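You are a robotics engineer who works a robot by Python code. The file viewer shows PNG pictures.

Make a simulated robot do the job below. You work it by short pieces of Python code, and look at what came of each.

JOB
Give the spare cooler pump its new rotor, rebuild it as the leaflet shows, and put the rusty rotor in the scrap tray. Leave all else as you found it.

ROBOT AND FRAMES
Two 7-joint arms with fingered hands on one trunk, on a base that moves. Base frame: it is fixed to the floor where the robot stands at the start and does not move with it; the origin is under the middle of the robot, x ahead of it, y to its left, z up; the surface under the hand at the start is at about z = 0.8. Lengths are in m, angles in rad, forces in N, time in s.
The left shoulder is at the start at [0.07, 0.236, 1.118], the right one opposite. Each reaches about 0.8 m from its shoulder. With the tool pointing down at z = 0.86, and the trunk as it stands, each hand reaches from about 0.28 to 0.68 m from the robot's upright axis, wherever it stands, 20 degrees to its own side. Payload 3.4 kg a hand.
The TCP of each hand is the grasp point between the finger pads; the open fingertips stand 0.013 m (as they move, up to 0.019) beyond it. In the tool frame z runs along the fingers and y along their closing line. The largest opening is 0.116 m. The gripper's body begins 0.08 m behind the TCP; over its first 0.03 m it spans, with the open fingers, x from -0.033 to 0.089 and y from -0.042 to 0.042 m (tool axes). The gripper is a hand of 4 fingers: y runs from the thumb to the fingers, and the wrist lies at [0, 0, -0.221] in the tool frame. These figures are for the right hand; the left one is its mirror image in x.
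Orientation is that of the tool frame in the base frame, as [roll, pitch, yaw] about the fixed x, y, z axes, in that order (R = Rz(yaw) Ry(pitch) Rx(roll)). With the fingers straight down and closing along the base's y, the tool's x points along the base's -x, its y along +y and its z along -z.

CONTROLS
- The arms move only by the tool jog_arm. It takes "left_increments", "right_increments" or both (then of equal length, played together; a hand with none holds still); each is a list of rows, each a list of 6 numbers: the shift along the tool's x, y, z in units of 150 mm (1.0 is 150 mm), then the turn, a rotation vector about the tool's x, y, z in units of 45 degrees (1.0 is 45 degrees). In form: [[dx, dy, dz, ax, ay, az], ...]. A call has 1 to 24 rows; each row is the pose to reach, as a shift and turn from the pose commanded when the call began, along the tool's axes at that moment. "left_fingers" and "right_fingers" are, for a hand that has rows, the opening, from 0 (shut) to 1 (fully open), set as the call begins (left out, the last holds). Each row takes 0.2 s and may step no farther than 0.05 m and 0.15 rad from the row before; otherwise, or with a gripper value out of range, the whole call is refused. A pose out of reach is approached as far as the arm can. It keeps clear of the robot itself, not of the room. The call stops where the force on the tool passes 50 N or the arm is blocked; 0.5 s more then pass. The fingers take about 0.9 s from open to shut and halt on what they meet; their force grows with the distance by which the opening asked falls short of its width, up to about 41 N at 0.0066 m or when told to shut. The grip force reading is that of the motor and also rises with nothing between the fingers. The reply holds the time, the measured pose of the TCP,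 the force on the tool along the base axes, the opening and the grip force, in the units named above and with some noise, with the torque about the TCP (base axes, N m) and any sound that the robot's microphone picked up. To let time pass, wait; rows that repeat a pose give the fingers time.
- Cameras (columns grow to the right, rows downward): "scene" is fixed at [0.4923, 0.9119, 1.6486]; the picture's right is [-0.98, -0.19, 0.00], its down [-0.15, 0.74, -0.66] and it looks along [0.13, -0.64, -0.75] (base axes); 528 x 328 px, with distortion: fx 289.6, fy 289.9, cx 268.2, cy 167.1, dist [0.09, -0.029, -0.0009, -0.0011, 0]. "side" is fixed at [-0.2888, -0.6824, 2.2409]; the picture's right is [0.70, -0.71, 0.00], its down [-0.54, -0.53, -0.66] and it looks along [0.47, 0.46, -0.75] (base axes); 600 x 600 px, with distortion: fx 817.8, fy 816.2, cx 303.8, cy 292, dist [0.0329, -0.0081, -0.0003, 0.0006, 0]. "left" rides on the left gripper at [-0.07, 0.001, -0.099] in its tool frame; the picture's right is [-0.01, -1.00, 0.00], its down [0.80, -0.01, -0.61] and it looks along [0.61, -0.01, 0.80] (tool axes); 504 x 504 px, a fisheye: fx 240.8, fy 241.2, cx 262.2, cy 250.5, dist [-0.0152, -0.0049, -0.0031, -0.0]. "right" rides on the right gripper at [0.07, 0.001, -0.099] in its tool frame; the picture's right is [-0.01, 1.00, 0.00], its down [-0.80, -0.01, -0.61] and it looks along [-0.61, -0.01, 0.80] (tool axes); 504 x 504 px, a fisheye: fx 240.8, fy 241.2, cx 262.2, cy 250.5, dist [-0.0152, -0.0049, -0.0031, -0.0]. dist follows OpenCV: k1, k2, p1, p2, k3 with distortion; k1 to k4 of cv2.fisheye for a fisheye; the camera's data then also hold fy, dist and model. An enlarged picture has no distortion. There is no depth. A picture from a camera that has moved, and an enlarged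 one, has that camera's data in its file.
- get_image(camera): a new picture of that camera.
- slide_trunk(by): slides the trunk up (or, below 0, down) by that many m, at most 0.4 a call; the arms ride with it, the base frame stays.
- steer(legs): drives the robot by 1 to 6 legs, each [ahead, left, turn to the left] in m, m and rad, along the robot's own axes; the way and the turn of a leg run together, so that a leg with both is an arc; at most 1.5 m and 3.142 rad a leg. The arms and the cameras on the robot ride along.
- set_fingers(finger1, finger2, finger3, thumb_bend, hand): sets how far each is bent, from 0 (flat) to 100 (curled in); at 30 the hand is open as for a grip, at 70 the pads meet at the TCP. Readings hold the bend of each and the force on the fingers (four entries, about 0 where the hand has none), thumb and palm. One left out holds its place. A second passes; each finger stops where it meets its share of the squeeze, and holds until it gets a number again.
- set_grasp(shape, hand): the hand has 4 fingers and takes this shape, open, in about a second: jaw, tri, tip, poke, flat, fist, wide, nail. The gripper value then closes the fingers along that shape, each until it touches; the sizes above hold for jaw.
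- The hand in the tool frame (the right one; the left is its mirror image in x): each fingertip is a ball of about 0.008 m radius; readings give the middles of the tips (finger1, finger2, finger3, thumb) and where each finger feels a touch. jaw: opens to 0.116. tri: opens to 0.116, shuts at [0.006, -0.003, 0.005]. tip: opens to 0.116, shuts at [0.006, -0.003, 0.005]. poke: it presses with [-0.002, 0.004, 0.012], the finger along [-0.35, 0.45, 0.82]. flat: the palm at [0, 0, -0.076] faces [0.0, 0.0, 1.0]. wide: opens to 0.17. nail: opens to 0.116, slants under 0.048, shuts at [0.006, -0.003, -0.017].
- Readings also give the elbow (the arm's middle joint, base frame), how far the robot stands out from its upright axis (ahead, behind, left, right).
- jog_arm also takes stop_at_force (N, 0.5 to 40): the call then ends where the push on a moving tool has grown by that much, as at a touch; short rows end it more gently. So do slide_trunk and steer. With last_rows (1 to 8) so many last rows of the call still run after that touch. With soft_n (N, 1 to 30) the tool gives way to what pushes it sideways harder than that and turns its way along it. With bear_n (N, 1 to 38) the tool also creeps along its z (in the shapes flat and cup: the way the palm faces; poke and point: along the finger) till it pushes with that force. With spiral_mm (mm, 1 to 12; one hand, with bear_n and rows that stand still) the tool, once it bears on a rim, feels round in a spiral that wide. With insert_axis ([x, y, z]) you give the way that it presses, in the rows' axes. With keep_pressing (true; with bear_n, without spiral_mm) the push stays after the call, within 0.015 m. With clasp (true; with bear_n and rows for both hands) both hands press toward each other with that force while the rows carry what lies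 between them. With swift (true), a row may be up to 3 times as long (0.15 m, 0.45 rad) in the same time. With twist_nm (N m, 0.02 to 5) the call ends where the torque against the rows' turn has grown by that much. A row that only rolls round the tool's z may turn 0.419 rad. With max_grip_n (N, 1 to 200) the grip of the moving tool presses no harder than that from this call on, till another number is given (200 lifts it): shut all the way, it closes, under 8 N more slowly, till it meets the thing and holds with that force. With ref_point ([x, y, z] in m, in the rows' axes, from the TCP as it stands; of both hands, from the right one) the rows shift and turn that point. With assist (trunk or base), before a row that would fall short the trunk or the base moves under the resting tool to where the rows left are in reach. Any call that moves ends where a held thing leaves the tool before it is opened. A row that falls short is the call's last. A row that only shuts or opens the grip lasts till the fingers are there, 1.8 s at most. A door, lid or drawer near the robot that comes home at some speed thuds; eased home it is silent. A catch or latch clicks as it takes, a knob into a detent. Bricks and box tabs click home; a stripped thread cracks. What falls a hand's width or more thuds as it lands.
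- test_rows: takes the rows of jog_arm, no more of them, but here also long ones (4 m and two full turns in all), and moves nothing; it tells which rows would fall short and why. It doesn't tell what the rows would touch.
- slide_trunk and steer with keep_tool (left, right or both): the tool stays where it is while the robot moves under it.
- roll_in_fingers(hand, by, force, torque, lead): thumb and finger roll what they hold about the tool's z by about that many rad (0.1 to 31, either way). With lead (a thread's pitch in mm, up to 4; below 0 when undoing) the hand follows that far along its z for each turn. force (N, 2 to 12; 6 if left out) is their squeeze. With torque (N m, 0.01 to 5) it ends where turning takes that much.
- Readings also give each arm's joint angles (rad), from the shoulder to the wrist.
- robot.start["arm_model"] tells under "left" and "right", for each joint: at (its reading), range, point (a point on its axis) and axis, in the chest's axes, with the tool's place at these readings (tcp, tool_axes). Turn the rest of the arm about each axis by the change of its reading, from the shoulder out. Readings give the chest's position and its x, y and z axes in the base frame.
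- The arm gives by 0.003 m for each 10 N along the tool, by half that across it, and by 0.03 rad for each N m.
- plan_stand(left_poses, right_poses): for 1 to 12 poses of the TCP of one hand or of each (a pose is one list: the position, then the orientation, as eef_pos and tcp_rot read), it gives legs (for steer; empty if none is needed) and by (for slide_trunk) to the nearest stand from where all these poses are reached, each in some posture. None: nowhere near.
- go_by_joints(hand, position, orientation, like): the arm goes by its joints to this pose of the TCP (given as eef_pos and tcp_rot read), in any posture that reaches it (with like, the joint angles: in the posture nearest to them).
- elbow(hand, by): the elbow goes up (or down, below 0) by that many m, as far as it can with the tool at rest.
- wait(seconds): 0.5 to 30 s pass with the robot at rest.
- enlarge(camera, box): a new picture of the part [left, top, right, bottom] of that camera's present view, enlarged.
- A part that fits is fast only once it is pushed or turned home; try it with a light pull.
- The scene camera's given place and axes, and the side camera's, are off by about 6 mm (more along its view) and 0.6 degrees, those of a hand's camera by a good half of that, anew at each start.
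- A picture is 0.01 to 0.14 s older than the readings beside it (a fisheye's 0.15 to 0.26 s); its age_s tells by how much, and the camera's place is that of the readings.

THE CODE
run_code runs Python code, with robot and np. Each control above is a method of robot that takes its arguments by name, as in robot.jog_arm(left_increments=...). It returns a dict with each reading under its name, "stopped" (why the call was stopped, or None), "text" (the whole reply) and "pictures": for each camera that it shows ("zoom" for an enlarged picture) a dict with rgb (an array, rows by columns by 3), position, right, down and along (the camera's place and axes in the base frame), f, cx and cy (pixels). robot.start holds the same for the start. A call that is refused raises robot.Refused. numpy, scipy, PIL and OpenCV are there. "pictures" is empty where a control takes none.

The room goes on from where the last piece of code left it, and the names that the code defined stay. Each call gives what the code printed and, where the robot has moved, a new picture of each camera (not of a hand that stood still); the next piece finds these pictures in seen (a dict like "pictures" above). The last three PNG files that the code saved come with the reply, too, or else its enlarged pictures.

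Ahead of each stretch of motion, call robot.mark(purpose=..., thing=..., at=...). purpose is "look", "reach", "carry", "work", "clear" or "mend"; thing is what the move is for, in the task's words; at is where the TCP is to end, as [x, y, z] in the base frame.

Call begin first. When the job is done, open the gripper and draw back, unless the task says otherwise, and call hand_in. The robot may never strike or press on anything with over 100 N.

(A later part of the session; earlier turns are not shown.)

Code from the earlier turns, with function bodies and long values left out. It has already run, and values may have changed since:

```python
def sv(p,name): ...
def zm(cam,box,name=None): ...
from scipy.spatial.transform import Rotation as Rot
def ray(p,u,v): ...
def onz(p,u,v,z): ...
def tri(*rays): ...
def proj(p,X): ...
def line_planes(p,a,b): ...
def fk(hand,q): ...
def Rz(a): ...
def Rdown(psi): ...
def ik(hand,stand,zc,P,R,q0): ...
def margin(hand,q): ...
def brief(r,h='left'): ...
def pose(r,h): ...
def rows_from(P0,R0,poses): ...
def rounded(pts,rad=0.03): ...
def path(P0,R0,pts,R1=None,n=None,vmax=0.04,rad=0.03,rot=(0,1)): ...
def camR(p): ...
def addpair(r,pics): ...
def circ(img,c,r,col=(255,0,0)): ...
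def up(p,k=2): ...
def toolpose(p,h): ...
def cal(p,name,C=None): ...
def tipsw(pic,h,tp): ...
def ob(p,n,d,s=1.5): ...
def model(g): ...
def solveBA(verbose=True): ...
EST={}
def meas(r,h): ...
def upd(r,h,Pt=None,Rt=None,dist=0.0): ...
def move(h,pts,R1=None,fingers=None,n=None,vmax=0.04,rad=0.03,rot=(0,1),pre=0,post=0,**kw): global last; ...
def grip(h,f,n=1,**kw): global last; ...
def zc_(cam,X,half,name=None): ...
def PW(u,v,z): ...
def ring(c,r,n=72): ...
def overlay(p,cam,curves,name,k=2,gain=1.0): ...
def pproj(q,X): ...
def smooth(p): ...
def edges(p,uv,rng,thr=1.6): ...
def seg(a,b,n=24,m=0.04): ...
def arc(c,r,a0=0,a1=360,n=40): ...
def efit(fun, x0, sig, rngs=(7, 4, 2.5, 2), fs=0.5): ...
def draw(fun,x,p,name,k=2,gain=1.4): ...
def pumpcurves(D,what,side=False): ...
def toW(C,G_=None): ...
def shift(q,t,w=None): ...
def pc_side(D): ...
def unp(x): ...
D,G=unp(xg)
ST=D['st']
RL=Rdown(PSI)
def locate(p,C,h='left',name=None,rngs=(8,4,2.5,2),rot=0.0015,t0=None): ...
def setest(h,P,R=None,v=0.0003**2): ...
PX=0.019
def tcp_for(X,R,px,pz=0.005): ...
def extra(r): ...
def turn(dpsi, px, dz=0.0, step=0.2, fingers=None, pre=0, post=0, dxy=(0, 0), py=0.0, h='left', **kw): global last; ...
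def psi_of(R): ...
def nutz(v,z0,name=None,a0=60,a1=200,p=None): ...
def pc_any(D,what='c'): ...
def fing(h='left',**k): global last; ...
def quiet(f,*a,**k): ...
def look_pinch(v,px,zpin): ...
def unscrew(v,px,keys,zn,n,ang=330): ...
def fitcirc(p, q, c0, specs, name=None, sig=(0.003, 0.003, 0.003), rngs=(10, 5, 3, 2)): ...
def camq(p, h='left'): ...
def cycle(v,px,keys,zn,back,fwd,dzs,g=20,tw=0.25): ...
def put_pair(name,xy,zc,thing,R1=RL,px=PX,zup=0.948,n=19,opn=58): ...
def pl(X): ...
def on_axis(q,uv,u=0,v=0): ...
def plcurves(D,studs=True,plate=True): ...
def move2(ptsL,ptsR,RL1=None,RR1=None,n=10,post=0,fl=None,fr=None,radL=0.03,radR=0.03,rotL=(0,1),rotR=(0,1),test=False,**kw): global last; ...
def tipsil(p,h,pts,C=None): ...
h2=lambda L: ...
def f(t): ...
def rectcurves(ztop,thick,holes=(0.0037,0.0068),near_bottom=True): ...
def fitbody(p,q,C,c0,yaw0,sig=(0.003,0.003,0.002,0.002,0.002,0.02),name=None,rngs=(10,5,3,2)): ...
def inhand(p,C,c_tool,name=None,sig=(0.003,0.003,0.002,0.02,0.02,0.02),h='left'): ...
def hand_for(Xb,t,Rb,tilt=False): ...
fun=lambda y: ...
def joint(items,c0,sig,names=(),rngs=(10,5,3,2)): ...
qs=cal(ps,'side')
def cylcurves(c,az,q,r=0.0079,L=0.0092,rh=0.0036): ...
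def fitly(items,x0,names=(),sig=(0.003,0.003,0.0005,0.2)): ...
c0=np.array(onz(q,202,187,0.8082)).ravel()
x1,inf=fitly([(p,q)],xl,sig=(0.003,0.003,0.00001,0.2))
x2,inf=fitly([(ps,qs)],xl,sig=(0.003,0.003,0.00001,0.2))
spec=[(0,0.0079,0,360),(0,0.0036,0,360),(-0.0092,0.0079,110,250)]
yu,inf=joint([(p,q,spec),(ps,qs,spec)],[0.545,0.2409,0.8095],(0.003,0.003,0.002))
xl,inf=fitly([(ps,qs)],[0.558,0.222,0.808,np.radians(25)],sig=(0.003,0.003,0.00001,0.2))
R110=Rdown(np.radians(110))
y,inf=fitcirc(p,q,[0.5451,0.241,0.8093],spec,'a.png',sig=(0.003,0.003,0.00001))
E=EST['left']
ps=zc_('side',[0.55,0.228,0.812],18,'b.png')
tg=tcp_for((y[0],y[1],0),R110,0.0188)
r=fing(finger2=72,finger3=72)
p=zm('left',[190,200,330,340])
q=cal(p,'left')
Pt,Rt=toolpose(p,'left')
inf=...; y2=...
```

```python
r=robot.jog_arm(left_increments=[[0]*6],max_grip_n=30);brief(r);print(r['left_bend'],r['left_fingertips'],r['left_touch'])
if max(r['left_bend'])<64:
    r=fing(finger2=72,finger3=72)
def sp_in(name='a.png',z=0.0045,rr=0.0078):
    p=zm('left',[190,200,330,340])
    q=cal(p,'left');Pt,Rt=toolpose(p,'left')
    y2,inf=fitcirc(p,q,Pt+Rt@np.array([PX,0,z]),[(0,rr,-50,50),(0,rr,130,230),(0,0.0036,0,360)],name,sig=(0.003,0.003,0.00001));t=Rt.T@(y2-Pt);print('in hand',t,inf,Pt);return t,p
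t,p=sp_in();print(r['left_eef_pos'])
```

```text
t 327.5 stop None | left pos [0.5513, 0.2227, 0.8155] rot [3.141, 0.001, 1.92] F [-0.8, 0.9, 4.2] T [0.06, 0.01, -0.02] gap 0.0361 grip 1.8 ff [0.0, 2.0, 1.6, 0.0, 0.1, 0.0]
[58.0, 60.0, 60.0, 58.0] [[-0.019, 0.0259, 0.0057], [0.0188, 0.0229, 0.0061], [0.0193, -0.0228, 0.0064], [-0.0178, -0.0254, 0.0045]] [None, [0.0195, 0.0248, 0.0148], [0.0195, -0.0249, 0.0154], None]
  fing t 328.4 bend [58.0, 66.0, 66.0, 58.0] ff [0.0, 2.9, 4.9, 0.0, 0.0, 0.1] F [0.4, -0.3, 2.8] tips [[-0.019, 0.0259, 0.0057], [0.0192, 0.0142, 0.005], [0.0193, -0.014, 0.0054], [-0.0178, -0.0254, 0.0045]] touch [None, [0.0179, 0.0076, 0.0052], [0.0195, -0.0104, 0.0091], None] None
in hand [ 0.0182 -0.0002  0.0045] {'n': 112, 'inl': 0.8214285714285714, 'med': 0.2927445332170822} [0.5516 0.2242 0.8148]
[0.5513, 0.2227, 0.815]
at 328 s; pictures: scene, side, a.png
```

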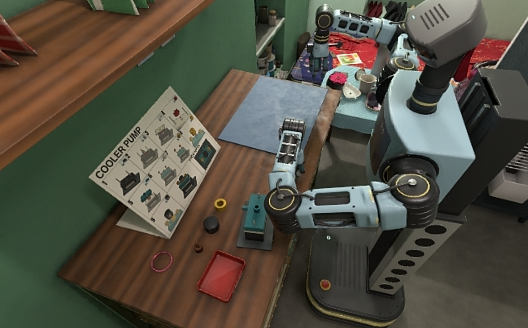

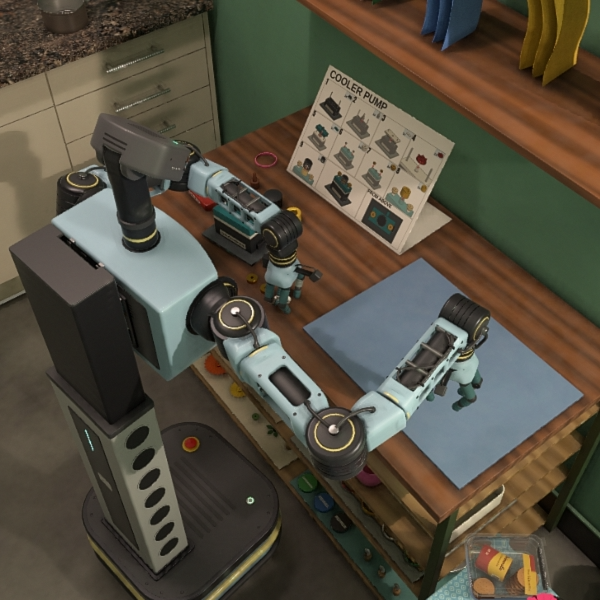

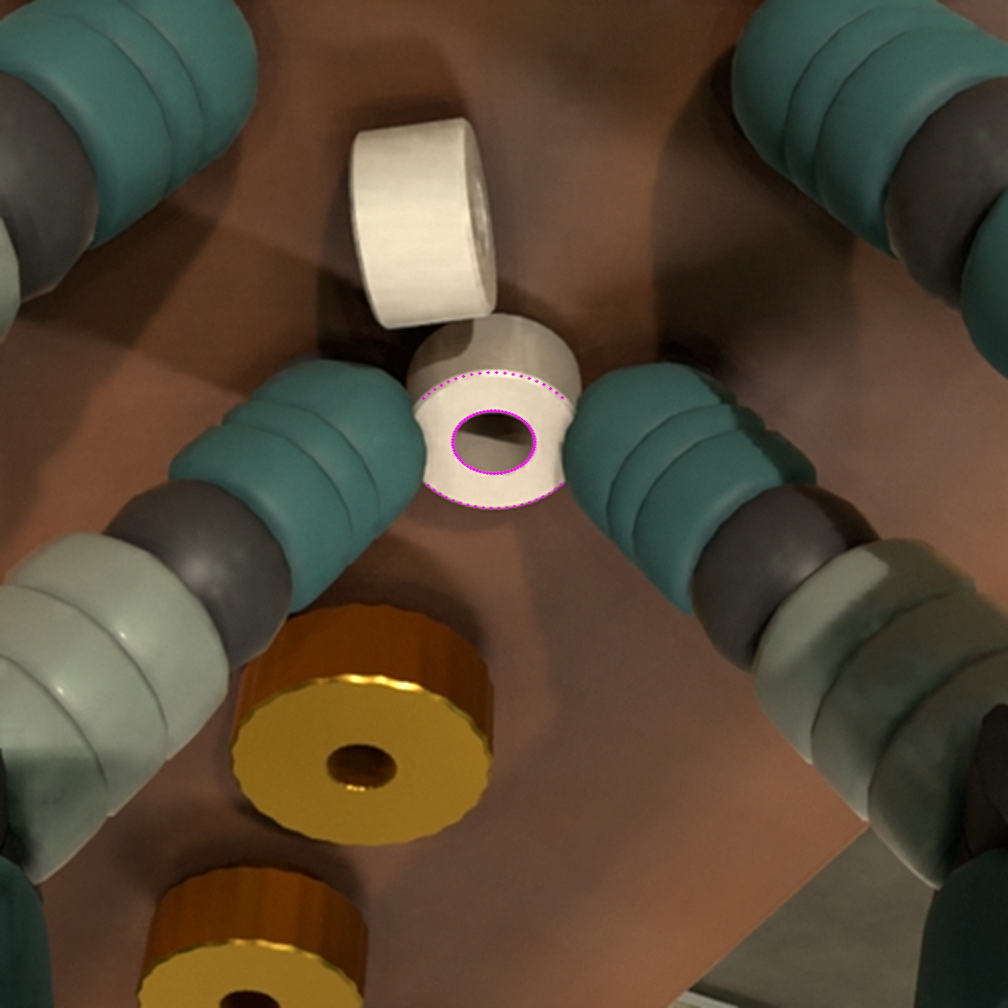

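```python
P0=EST['left']['P'].copy();P0[2]=0.8143;setest('left',P0)
robot.mark(purpose='carry',thing='first spacer onto the left stud',at=[0.6195,0.4772,0.906])
r=move('left',[P0+[0,0,0.007]],n=3,post=3,max_grip_n=14)
print(r['left_bend'],r['left_fingertips'],r['left_touch'])
t,p=sp_in()
ps=zc_('side',[0.548,0.236,0.812],14,'b.png')
```

```text
t 329.7 stop None | left pos [0.5522, 0.2235, 0.8202] rot [3.141, 0.003, 1.92] F [0.6, -0.6, -0.4] T [-0.03, 0.01, 0.0] gap 0.0361 grip 2.5 ff [0.0, 2.8, 2.7, 0.0, 0.1, 0.1]
  est [0.5508 0.223  0.8211] [3.1407 0.0017 1.92  ] meas-pred [ 0.3205  0.4493 -0.7708] rd-cam [ 2.2525  0.3149 -0.6583]
[58.0, 66.0, 66.0, 58.0] [[-0.019, 0.0259, 0.0057], [0.0192, 0.0142, 0.0061], [0.019, -0.0124, 0.0047], [-0.0178, -0.0254, 0.0045]] [None, [0.0183, 0.0081, 0.0054], [0.0194, -0.0063, 0.0072], None]
in hand [0.0179 0.     0.0045] {'n': 112, 'inl': 0.8660714285714286, 'med': 0.3591972599750971} [0.5499 0.2232 0.8209]
at 330 s; pictures: scene, left, side, a.png, b.png
```

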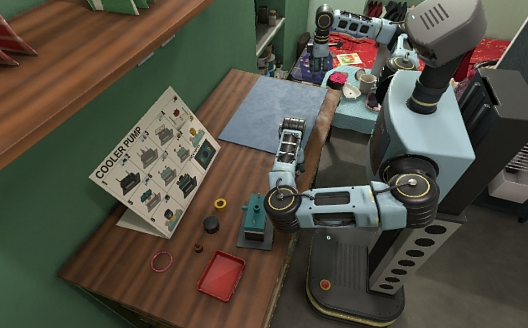

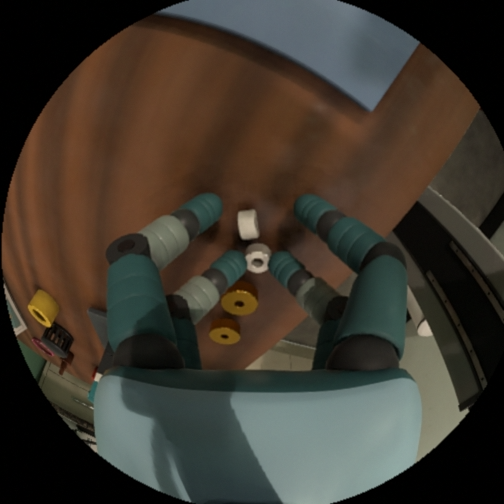

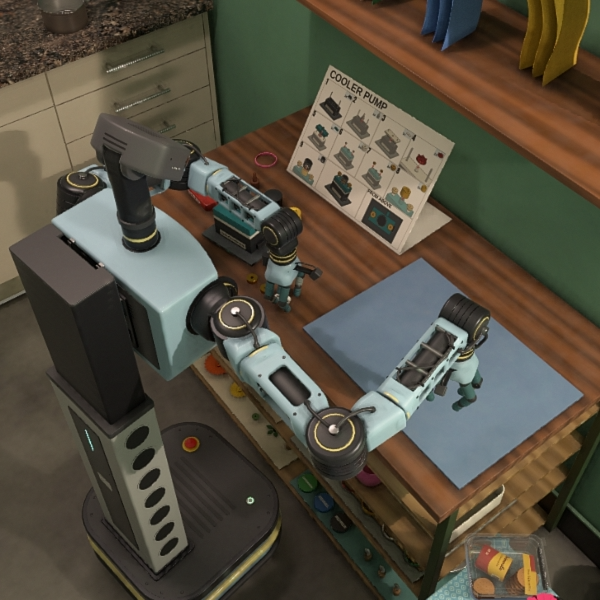

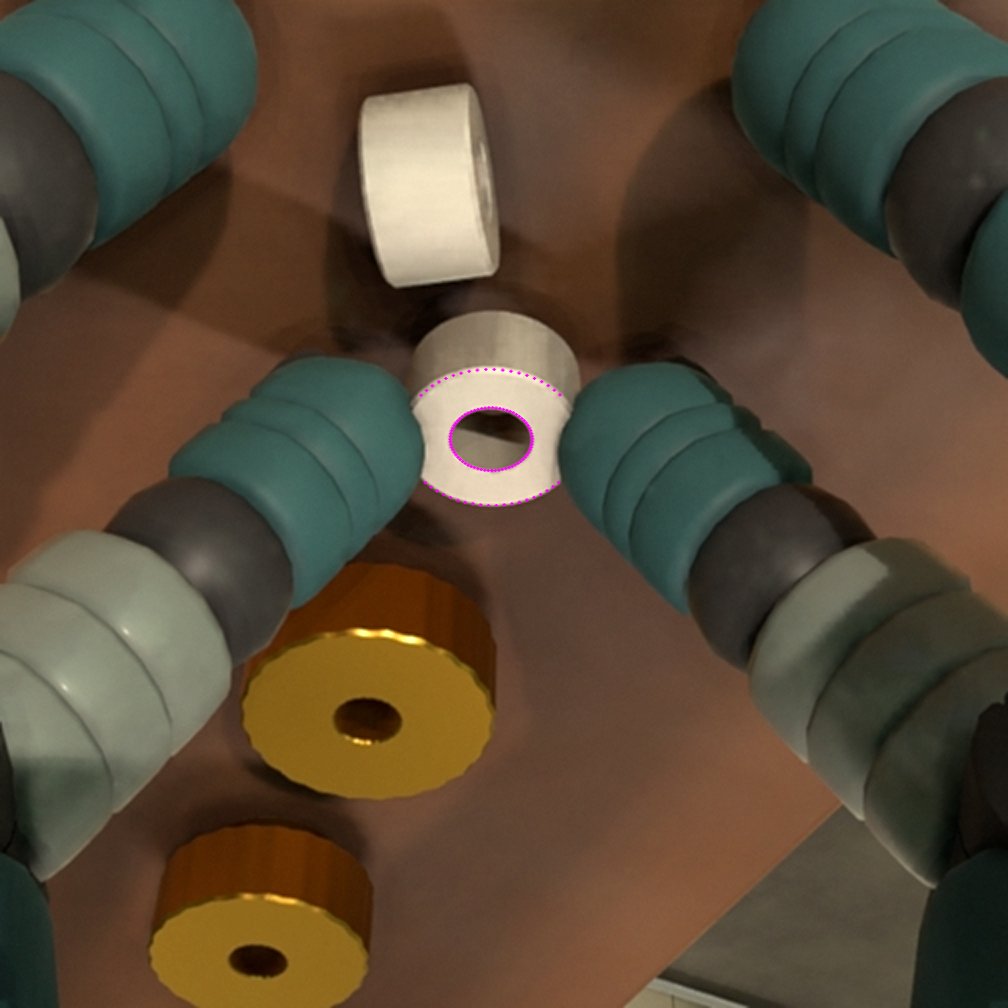

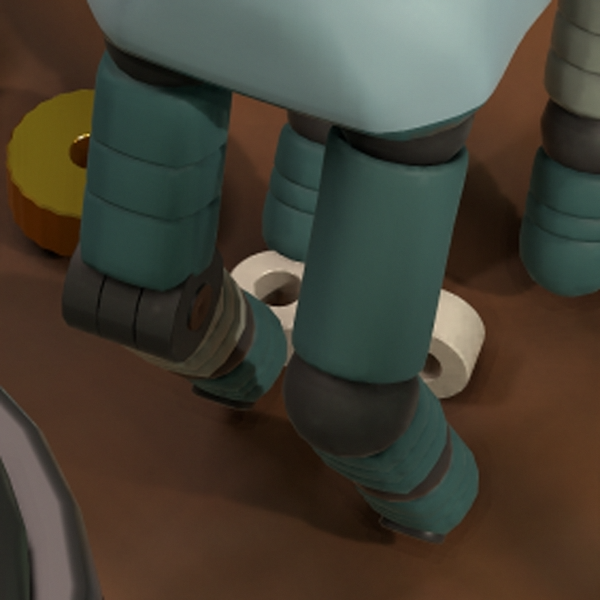

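```python
r=robot.wait(seconds=2.0);print(r['left_finger forces'],r['left_fingertips'],r['left_touch'])
t,p=sp_in()
```

```text
[0.1, 2.6, 2.6, 0.0, 0.0, 0.1] [[-0.019, 0.0259, 0.0057], [0.0192, 0.0142, 0.0061], [0.019, -0.0124, 0.0047], [-0.0178, -0.0254, 0.0045]] [None, [0.0176, 0.0081, 0.0061], [0.0191, -0.0069, 0.0066], None]
in hand [0.0179 0.     0.0045] {'n': 112, 'inl': 0.8214285714285714, 'med': 0.34315547573275407} [0.55   0.2232 0.8209]
at 332 s; pictures: scene, side, a.png
```

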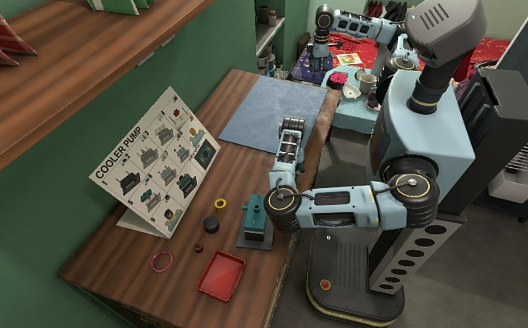

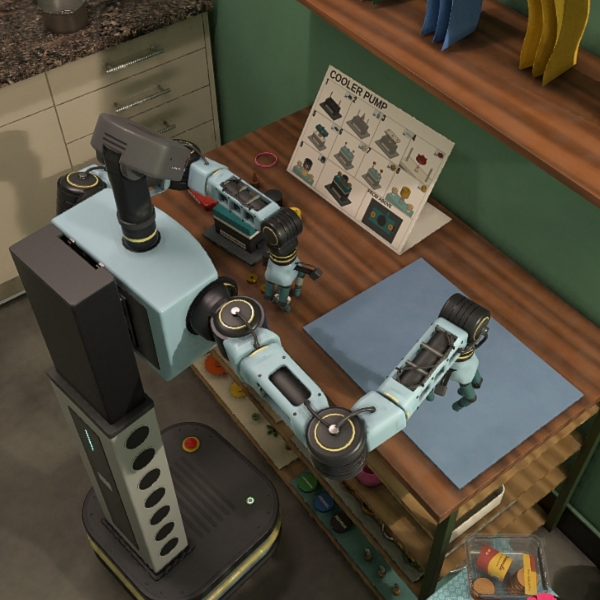

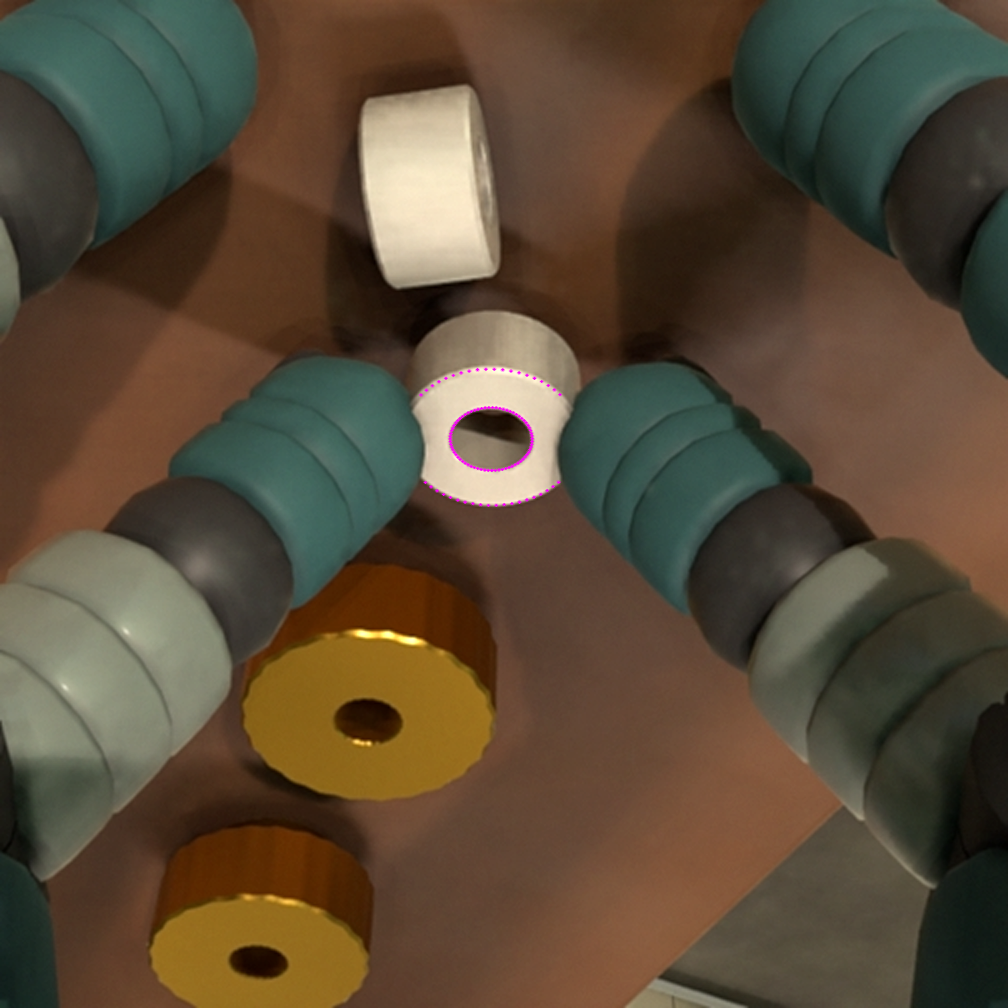

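```python
sp_t=np.array([0.019,0.0,0.0058])
S=PW(0,ST,0.9143)
tg=S-RL@sp_t; tg[2]=0.9325
P0=EST['left']['P'].copy()
r=move('left',[(P0[0]+0.002,P0[1]+0.002,0.85),(0.612,0.33,0.946),(tg[0],tg[1]-0.005,0.946),tg],RL,n=21,rad=0.04,post=3,rot=(0.1,0.6))
if not r['stopped']:
    t,p=sp_in('c.png',z=0.0058)
    p=zm('left',[150,150,370,370])
    P,R,q,x,inf=locate(p,pumpcurves(D,'cw'),name='a.png');print(P,np.degrees(psi_of(R)),inf)
    ps=zc_('side',PW(0,ST,0.915),18,'b.png')
```

```text
t 336.6 stop None | left pos [0.6197, 0.4772, 0.9319] rot [-3.141, -0.001, 1.651] F [0.3, -0.6, 0.3] T [0.0, -0.02, -0.02] gap 0.0361 grip 2.5 ff [0.1, 2.6, 2.6, 0.1, 0.0, 0.1]
  est [0.6191 0.4774 0.9322] [-3.1407 -0.0004  1.6526] meas-pred [-0.1564  0.5063 -0.3407] rd-cam [ 1.308  -0.4747 -0.5185]
in hand [0.019  0.0001 0.0058] {'n': 106, 'inl': 0.8962264150943396, 'med': 0.41630958605906404} [0.6184 0.4777 0.9324]
[0.6201 0.4769 0.9316] 94.62565014340628 {'n': 65, 'inl': 0.9230769230769231, 'med': 0.19674733917426124}
at 337 s; pictures: scene, left, side, c.png, a.png, b.png
```

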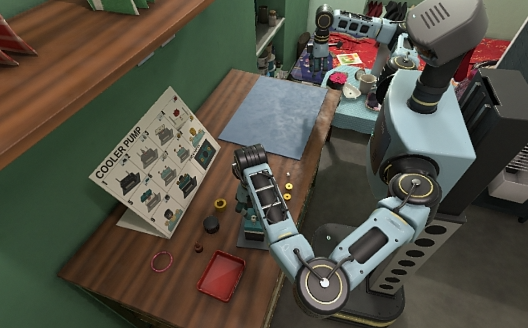

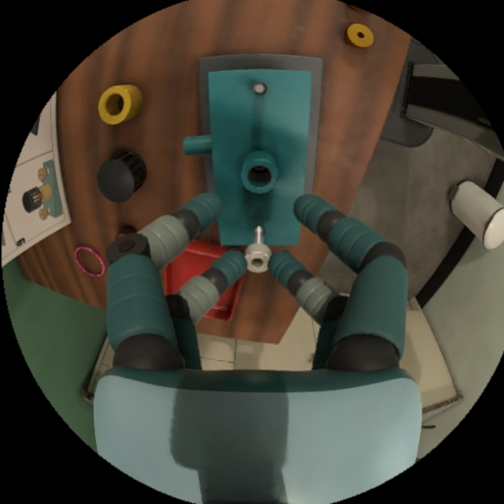

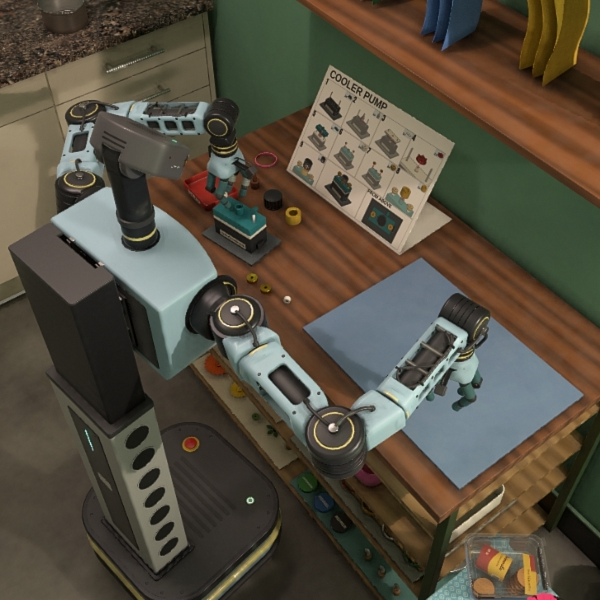

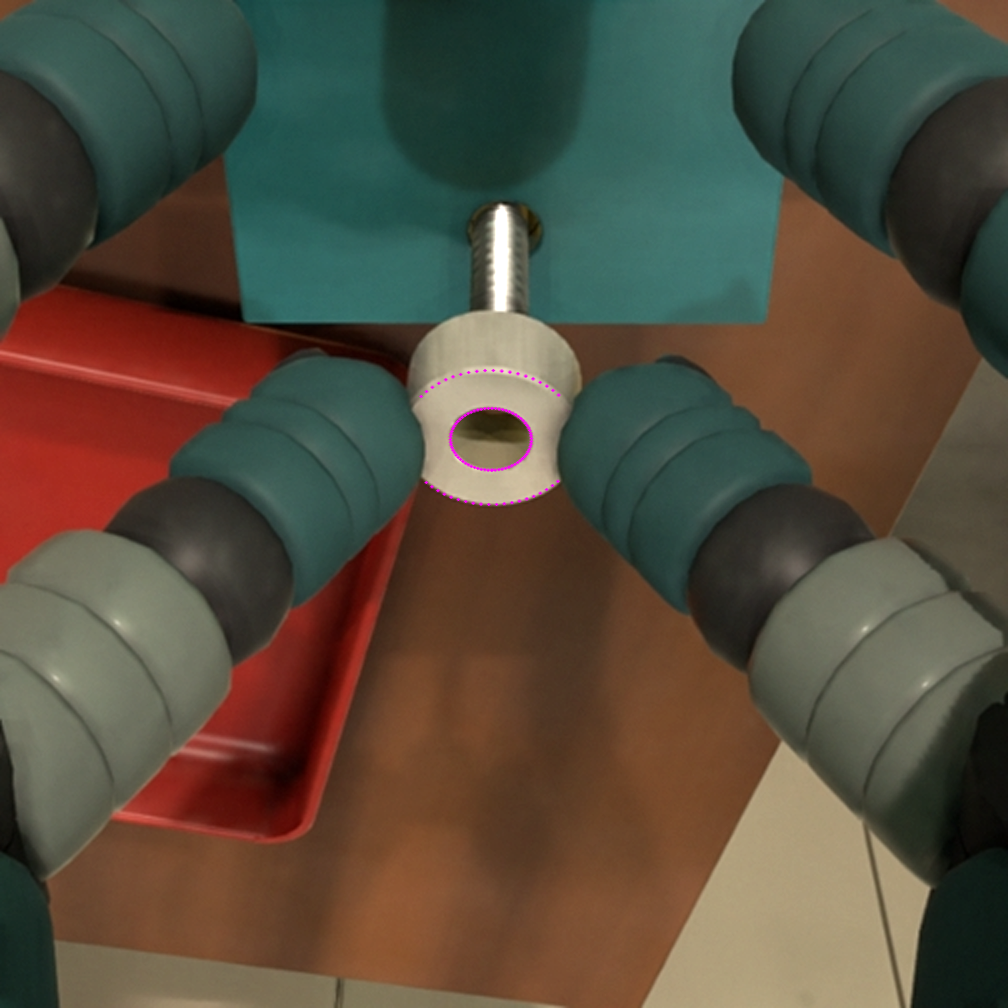

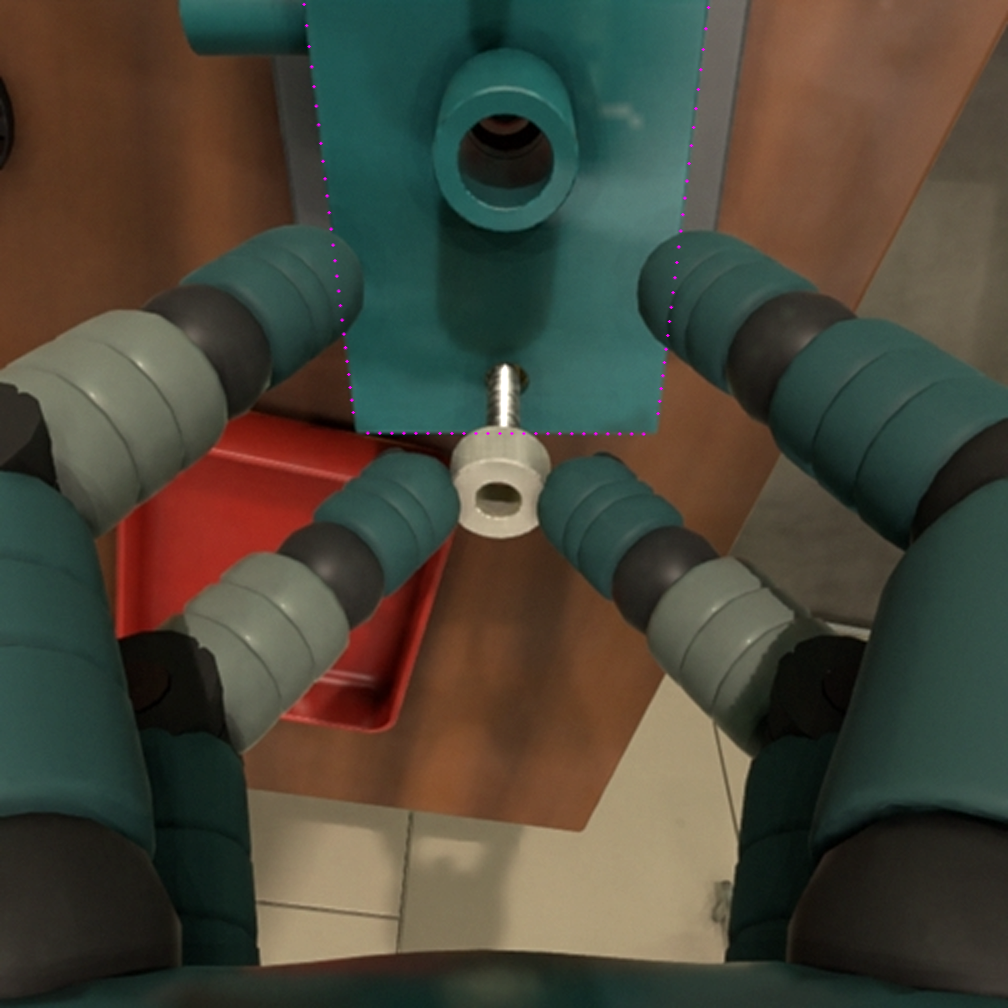

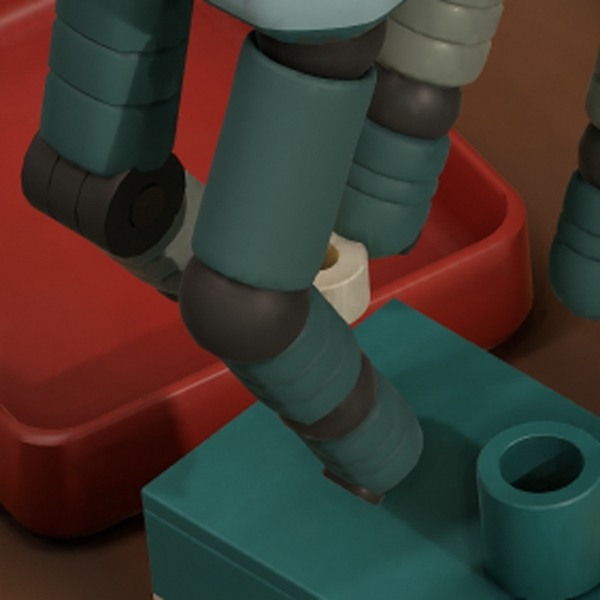

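```python
def studlines(c,q,z0=0.894,z1=0.912,r=0.0029):
    d=np.array(c[:2])-q['position'][:2];d/=np.linalg.norm(d);n=np.array([-d[1],d[0],0])
    return [np.linspace(np.r_[c[:2],z0]+s*r*n,np.r_[c[:2],z1]+s*r*n,20) for s in(-1,1)]
def fitstud(p,q,v,top=True,z0=0.894,z1=0.912,name=None,sv_=0.002):
    def fun(x):
        c=PW(x[0],v+x[1],0.9143);C=studlines(c,q,z0,z1) if z1>z0 else []
        if top:
            az=np.degrees(np.arctan2(*(c[:2]-q['position'][:2])[::-1]))
            C+=[arc(c-[0,0,0.0003],0.0028,az-(180 if z1<=z0 else 80),az+(180 if z1<=z0 else 80),30)]
        return [(p,pproj(q,cc)) for cc in C]
    x,inf=efit(fun,[0,0],[0.002,sv_],rngs=(10,5,3,2))
    if name:draw(fun,x,p,name)
    return x,inf
def samecam(p2,p,q):
    # place picture p2 (same moment, same camera) like the located picture p/q
    q0=cal(p,'left');q2=cal(p2,'left');Rw=camR(q)@camR(q0).T
    q3=shift(q2,np.zeros(3),Rot.from_matrix(Rw@camR(p)@camR(p2).T@np.eye(3)).as_rotvec()*0+Rot.from_matrix(Rw).as_rotvec());q3['position']=q['position'].copy();return q3
p=zm('left',[140,40,380,280])
P,R,q,x,inf=locate(p,pumpcurves(D,'cp'),name='a.png');print('cp',P,np.degrees(psi_of(R)),inf,x)
P1,R1,q1,x1,inf=locate(p,pumpcurves(D,'c'));print('c',P1,np.degrees(psi_of(R1)),inf,x1)
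print('near stud',fitstud(p,q1,-ST,True,0.9,0.9,'b.png'))
print('far stud',fitstud(p,q1,ST,False,0.893,0.903,'c.png',1e-5))
print('spacer in pump frame',pl(P1+R1@t),pl(P+R@t),'ST',ST)
ps=zc_('side',PW(0,-ST,0.905),12);print('side near stud',fitstud(ps,cal(ps,'side'),-ST,True))
```

```text
cp [0.62   0.4775 0.9316] 94.59600716651202 {'n': 195, 'inl': 0.9538461538461539, 'med': 0.29134835810531345} [ 0.0015  0.0008 -0.0001 -0.0098  0.0005 -0.001 ]
c [0.62   0.477  0.9317] 94.5789188639374 {'n': 125, 'inl': 0.936, 'med': 0.2718636312871843} [ 0.0015 -0.0007 -0.0007 -0.0002 -0.     -0.0013]
near stud (array([-0.0006, -0.    ]), {'n': 30, 'inl': 0.7333333333333333, 'med': 0.42305221509519264})
far stud (array([-0.0015,  0.    ]), {'n': 27, 'inl': 1.0, 'med': 0.27054751216298895})
spacer in pump frame [0.0009 0.0478 0.9259] [0.0009 0.0482 0.9256] ST 0.04777143011420924
side near stud (array([-0.0004, -0.0005]), {'n': 70, 'inl': 0.8428571428571429, 'med': 0.5250057780010067})
at 337 s; pictures: a.png, b.png, c.png
```

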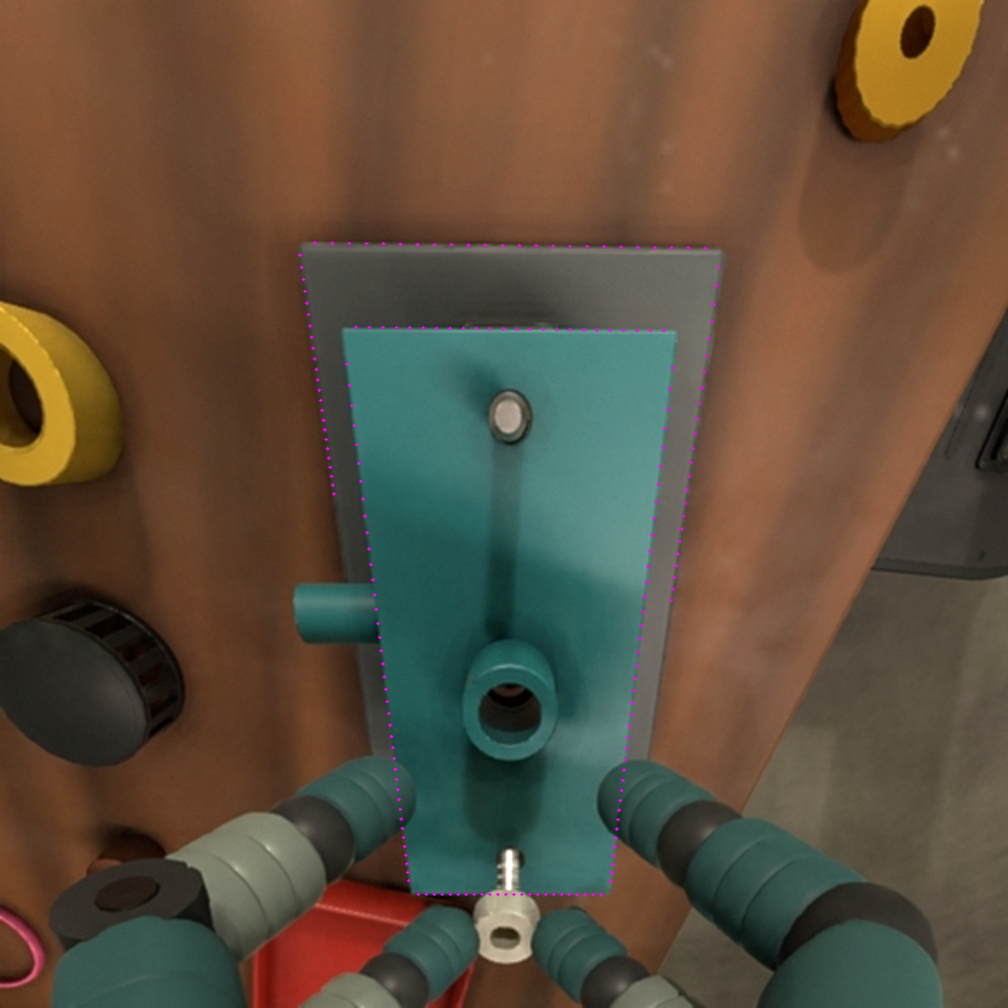

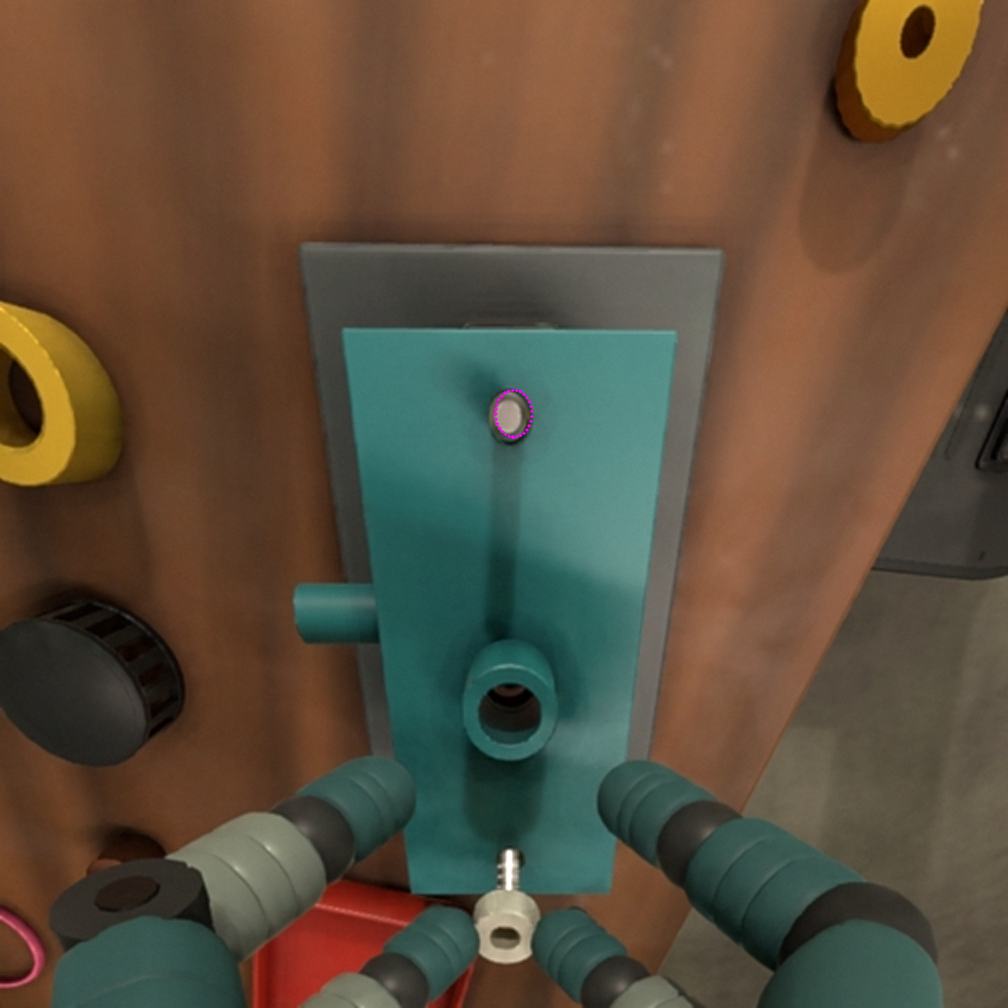

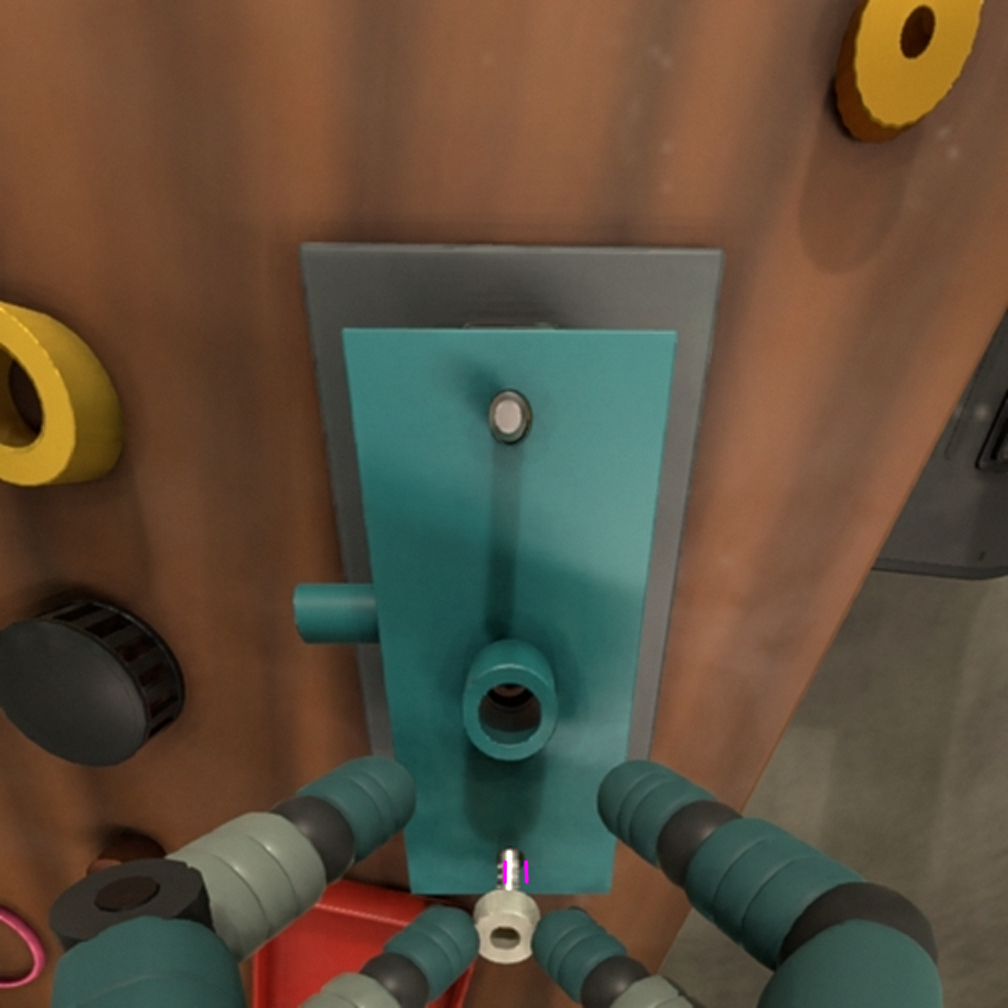

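```python
setest('left',[0.6200,0.4771,0.9318])
P0=EST['left']['P'].copy()
tg=P0+Rz(G['yaw'])@np.array([-0.0005,-0.0001,0])
robot.mark(purpose='carry',thing='first spacer onto the left stud',at=[tg[0],tg[1],0.9066])
r=move('left',[np.r_[tg[:2],P0[2]-0.0015],np.r_[tg[:2],0.9045]],n=11,rad=0.001,stop_at_force=2.0)
print(r['left_touch'])
t,p=sp_in('a.png',z=0.0058)
ps=zc_('side',PW(0,ST,0.905),18,'b.png')
```

```text
t 339.6 stop stopped in row 11 (left hand): the force on the tool changed by as much as was asked; the commanded pose now lies on the row's line, as far along as the tool got | left pos [0.6178, 0.4764, 0.9057] rot [-3.141, -0.001, 1.651] F [1.1, 0.8, 0.6] T [0.01, -0.03, -0.02] gap 0.0361 grip 3.6 ff [0.0, 4.1, 2.5, 0.0, 0.0, 0.0]
  >> ["stopped in row 11 (left hand): the force on the tool changed by as much as was asked; the commanded pose now lies on the row's line, as far along as the tool got"]
  est [0.6179 0.4766 0.9054] [-3.1409 -0.0003  1.6518] meas-pred [-1.5997 -0.3424  0.9328] rd-cam [-0.2208 -0.4326  0.5344]
[None, [0.0178, 0.0106, 0.0079], [0.0193, -0.0076, 0.0062], None]
in hand [0.019  0.0002 0.0058] {'n': 103, 'inl': 0.5922330097087378, 'med': 0.6208568415109232} [0.618  0.4768 0.9052]
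at 340 s; pictures: scene, left, side, a.png, b.png
```

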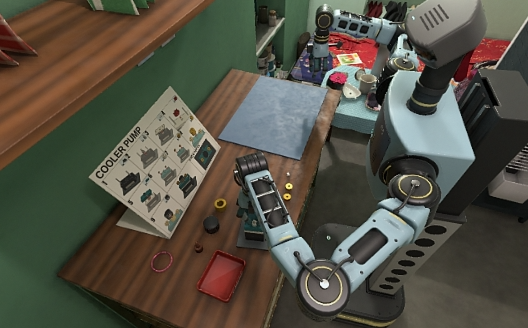

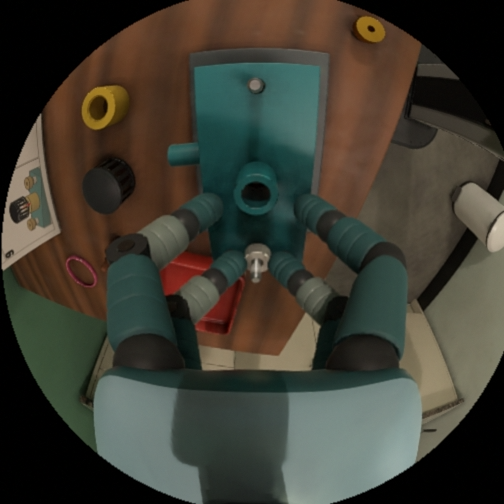

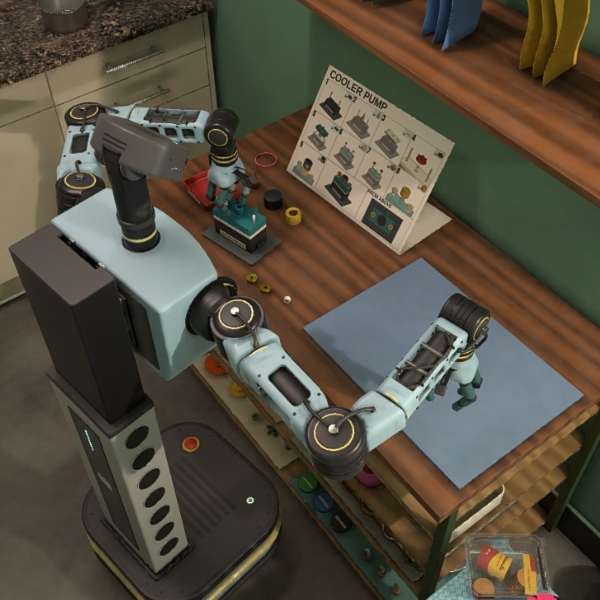

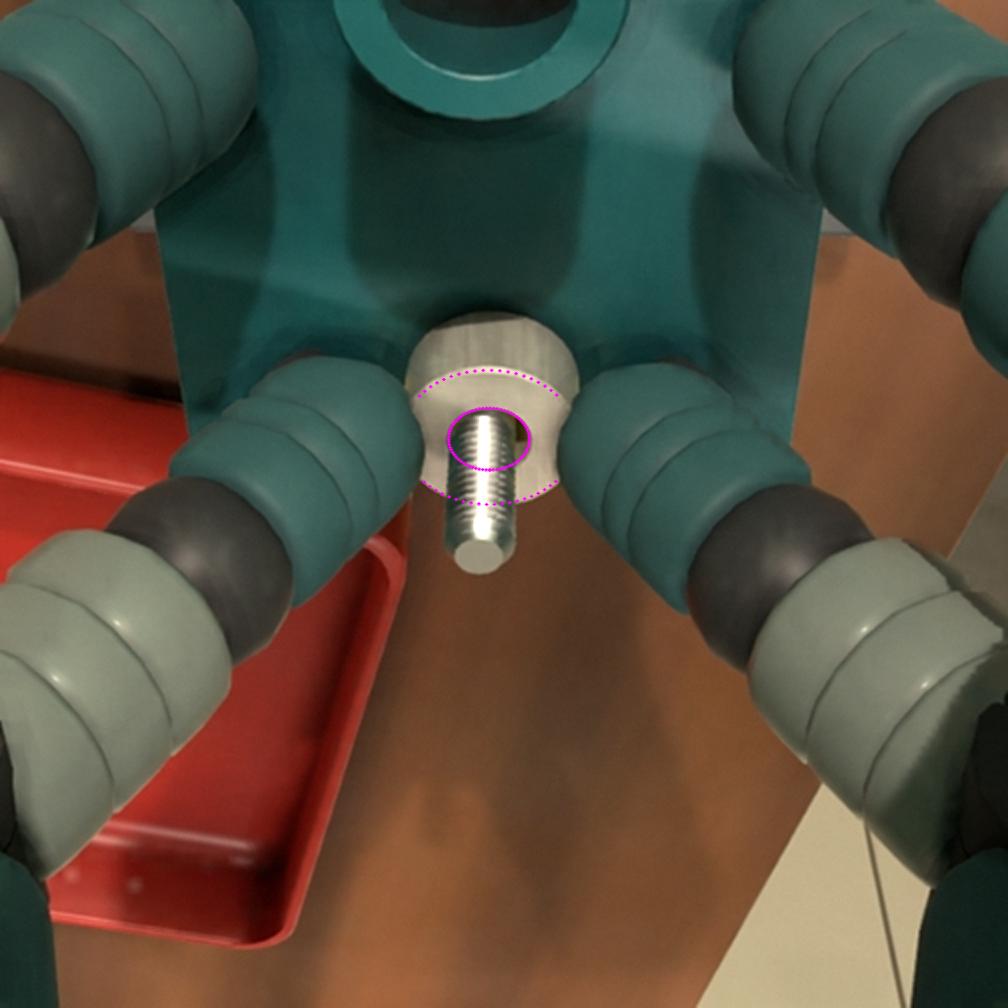

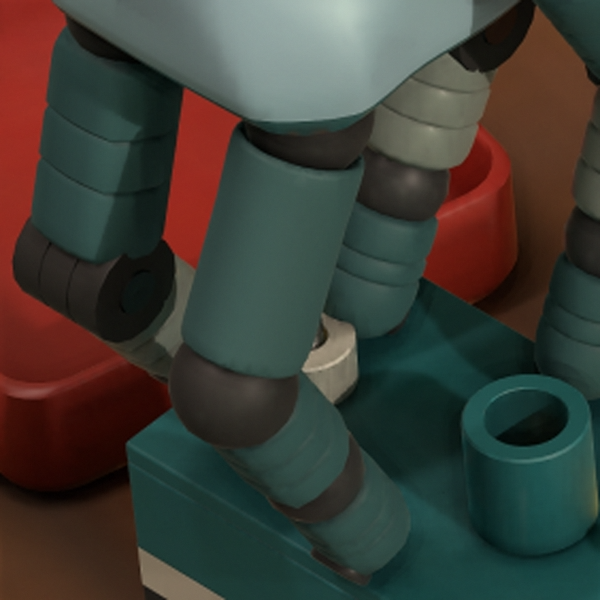

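```python
setest('left',[0.6186,0.4768,0.9056])
P0=EST['left']['P'].copy()
robot.mark(purpose='clear',thing='first spacer',at=[P0[0],P0[1],0.94])
r=move('left',[(P0[0],P0[1],0.930),(P0[0]-0.004,P0[1]-0.015,0.943)],RL,fingers=0.30,pre=2,n=4,rad=0.01,max_grip_n=14)
az=np.radians(27.5);av=np.array([np.cos(az),np.sin(az),0]);R117=Rdown(az+np.pi/2)
cl_=np.array([0.5575,0.2218,0.0]);B3=np.array([0.019,-0.025,0.005])
st=cl_-0.018*av+[0,0,0.8148]-R117@B3
robot.mark(purpose='mend',thing='spacer lying on its side',at=st.tolist())
r=move('left',[(0.595,0.34,0.945),(st[0],st[1],0.885),st],R117,n=14,rad=0.05,rot=(0.2,0.8),post=3)
p=zm('left',[200,200,320,320]);q=camq(p)
xl,inf=fitly([(p,q)],[0.5575,0.2218,0.8082,az],['a.png'],sig=(0.003,0.003,0.00001,0.2));print(xl,np.degrees(xl[3]),inf)
E=EST['left'];print('in tool',E['R'].T@(xl[:3]-E['P']),r['left_fingertips'])
ps=zc_('side',PW(0,ST,0.905),18,'b.png')
```

```text
t 341.2 stop None | left pos [0.6146, 0.4621, 0.9439] rot [-3.141, -0.001, 1.651] F [0.6, -0.8, 0.5] T [0.04, 0.0, -0.03] gap 0.0351 grip 0.1 ff [0.1, 0.0, 0.1, 0.0, 0.0, 0.0]
  est [0.6143 0.4618 0.9434] [-3.1414  0.0001  1.6527] meas-pred [-0.8144  0.024   0.9512] rd-cam [ 1.6287  0.552  -0.1025]
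t 344.7 stop None | left pos [0.5737, 0.2095, 0.8206] rot [3.138, 0.004, 2.052] F [-0.4, 0.2, 0.4] T [0.0, -0.01, 0.01] gap 0.0351 grip 0.0 ff [0.0, 0.0, 0.0, 0.0, 0.0, 0.2]
  est [0.5738 0.2093 0.8203] [3.1396 0.0023 2.0518] meas-pred [1.6206 1.3252 0.5798] rd-cam [-0.8058 -0.0085  0.4405]
[0.5567 0.2223 0.8082 0.5184] 29.700867602689225 {'n': 105, 'inl': 0.638095238095238, 'med': 0.4250855673682745}
in tool [ 0.0195 -0.0092  0.012 ] [[-0.019, 0.0259, 0.0057], [0.0188, 0.0252, 0.0035], [0.0187, -0.0253, 0.0044], [-0.0178, -0.0254, 0.0045]]
at 345 s; pictures: scene, left, side, a.png, b.png
```

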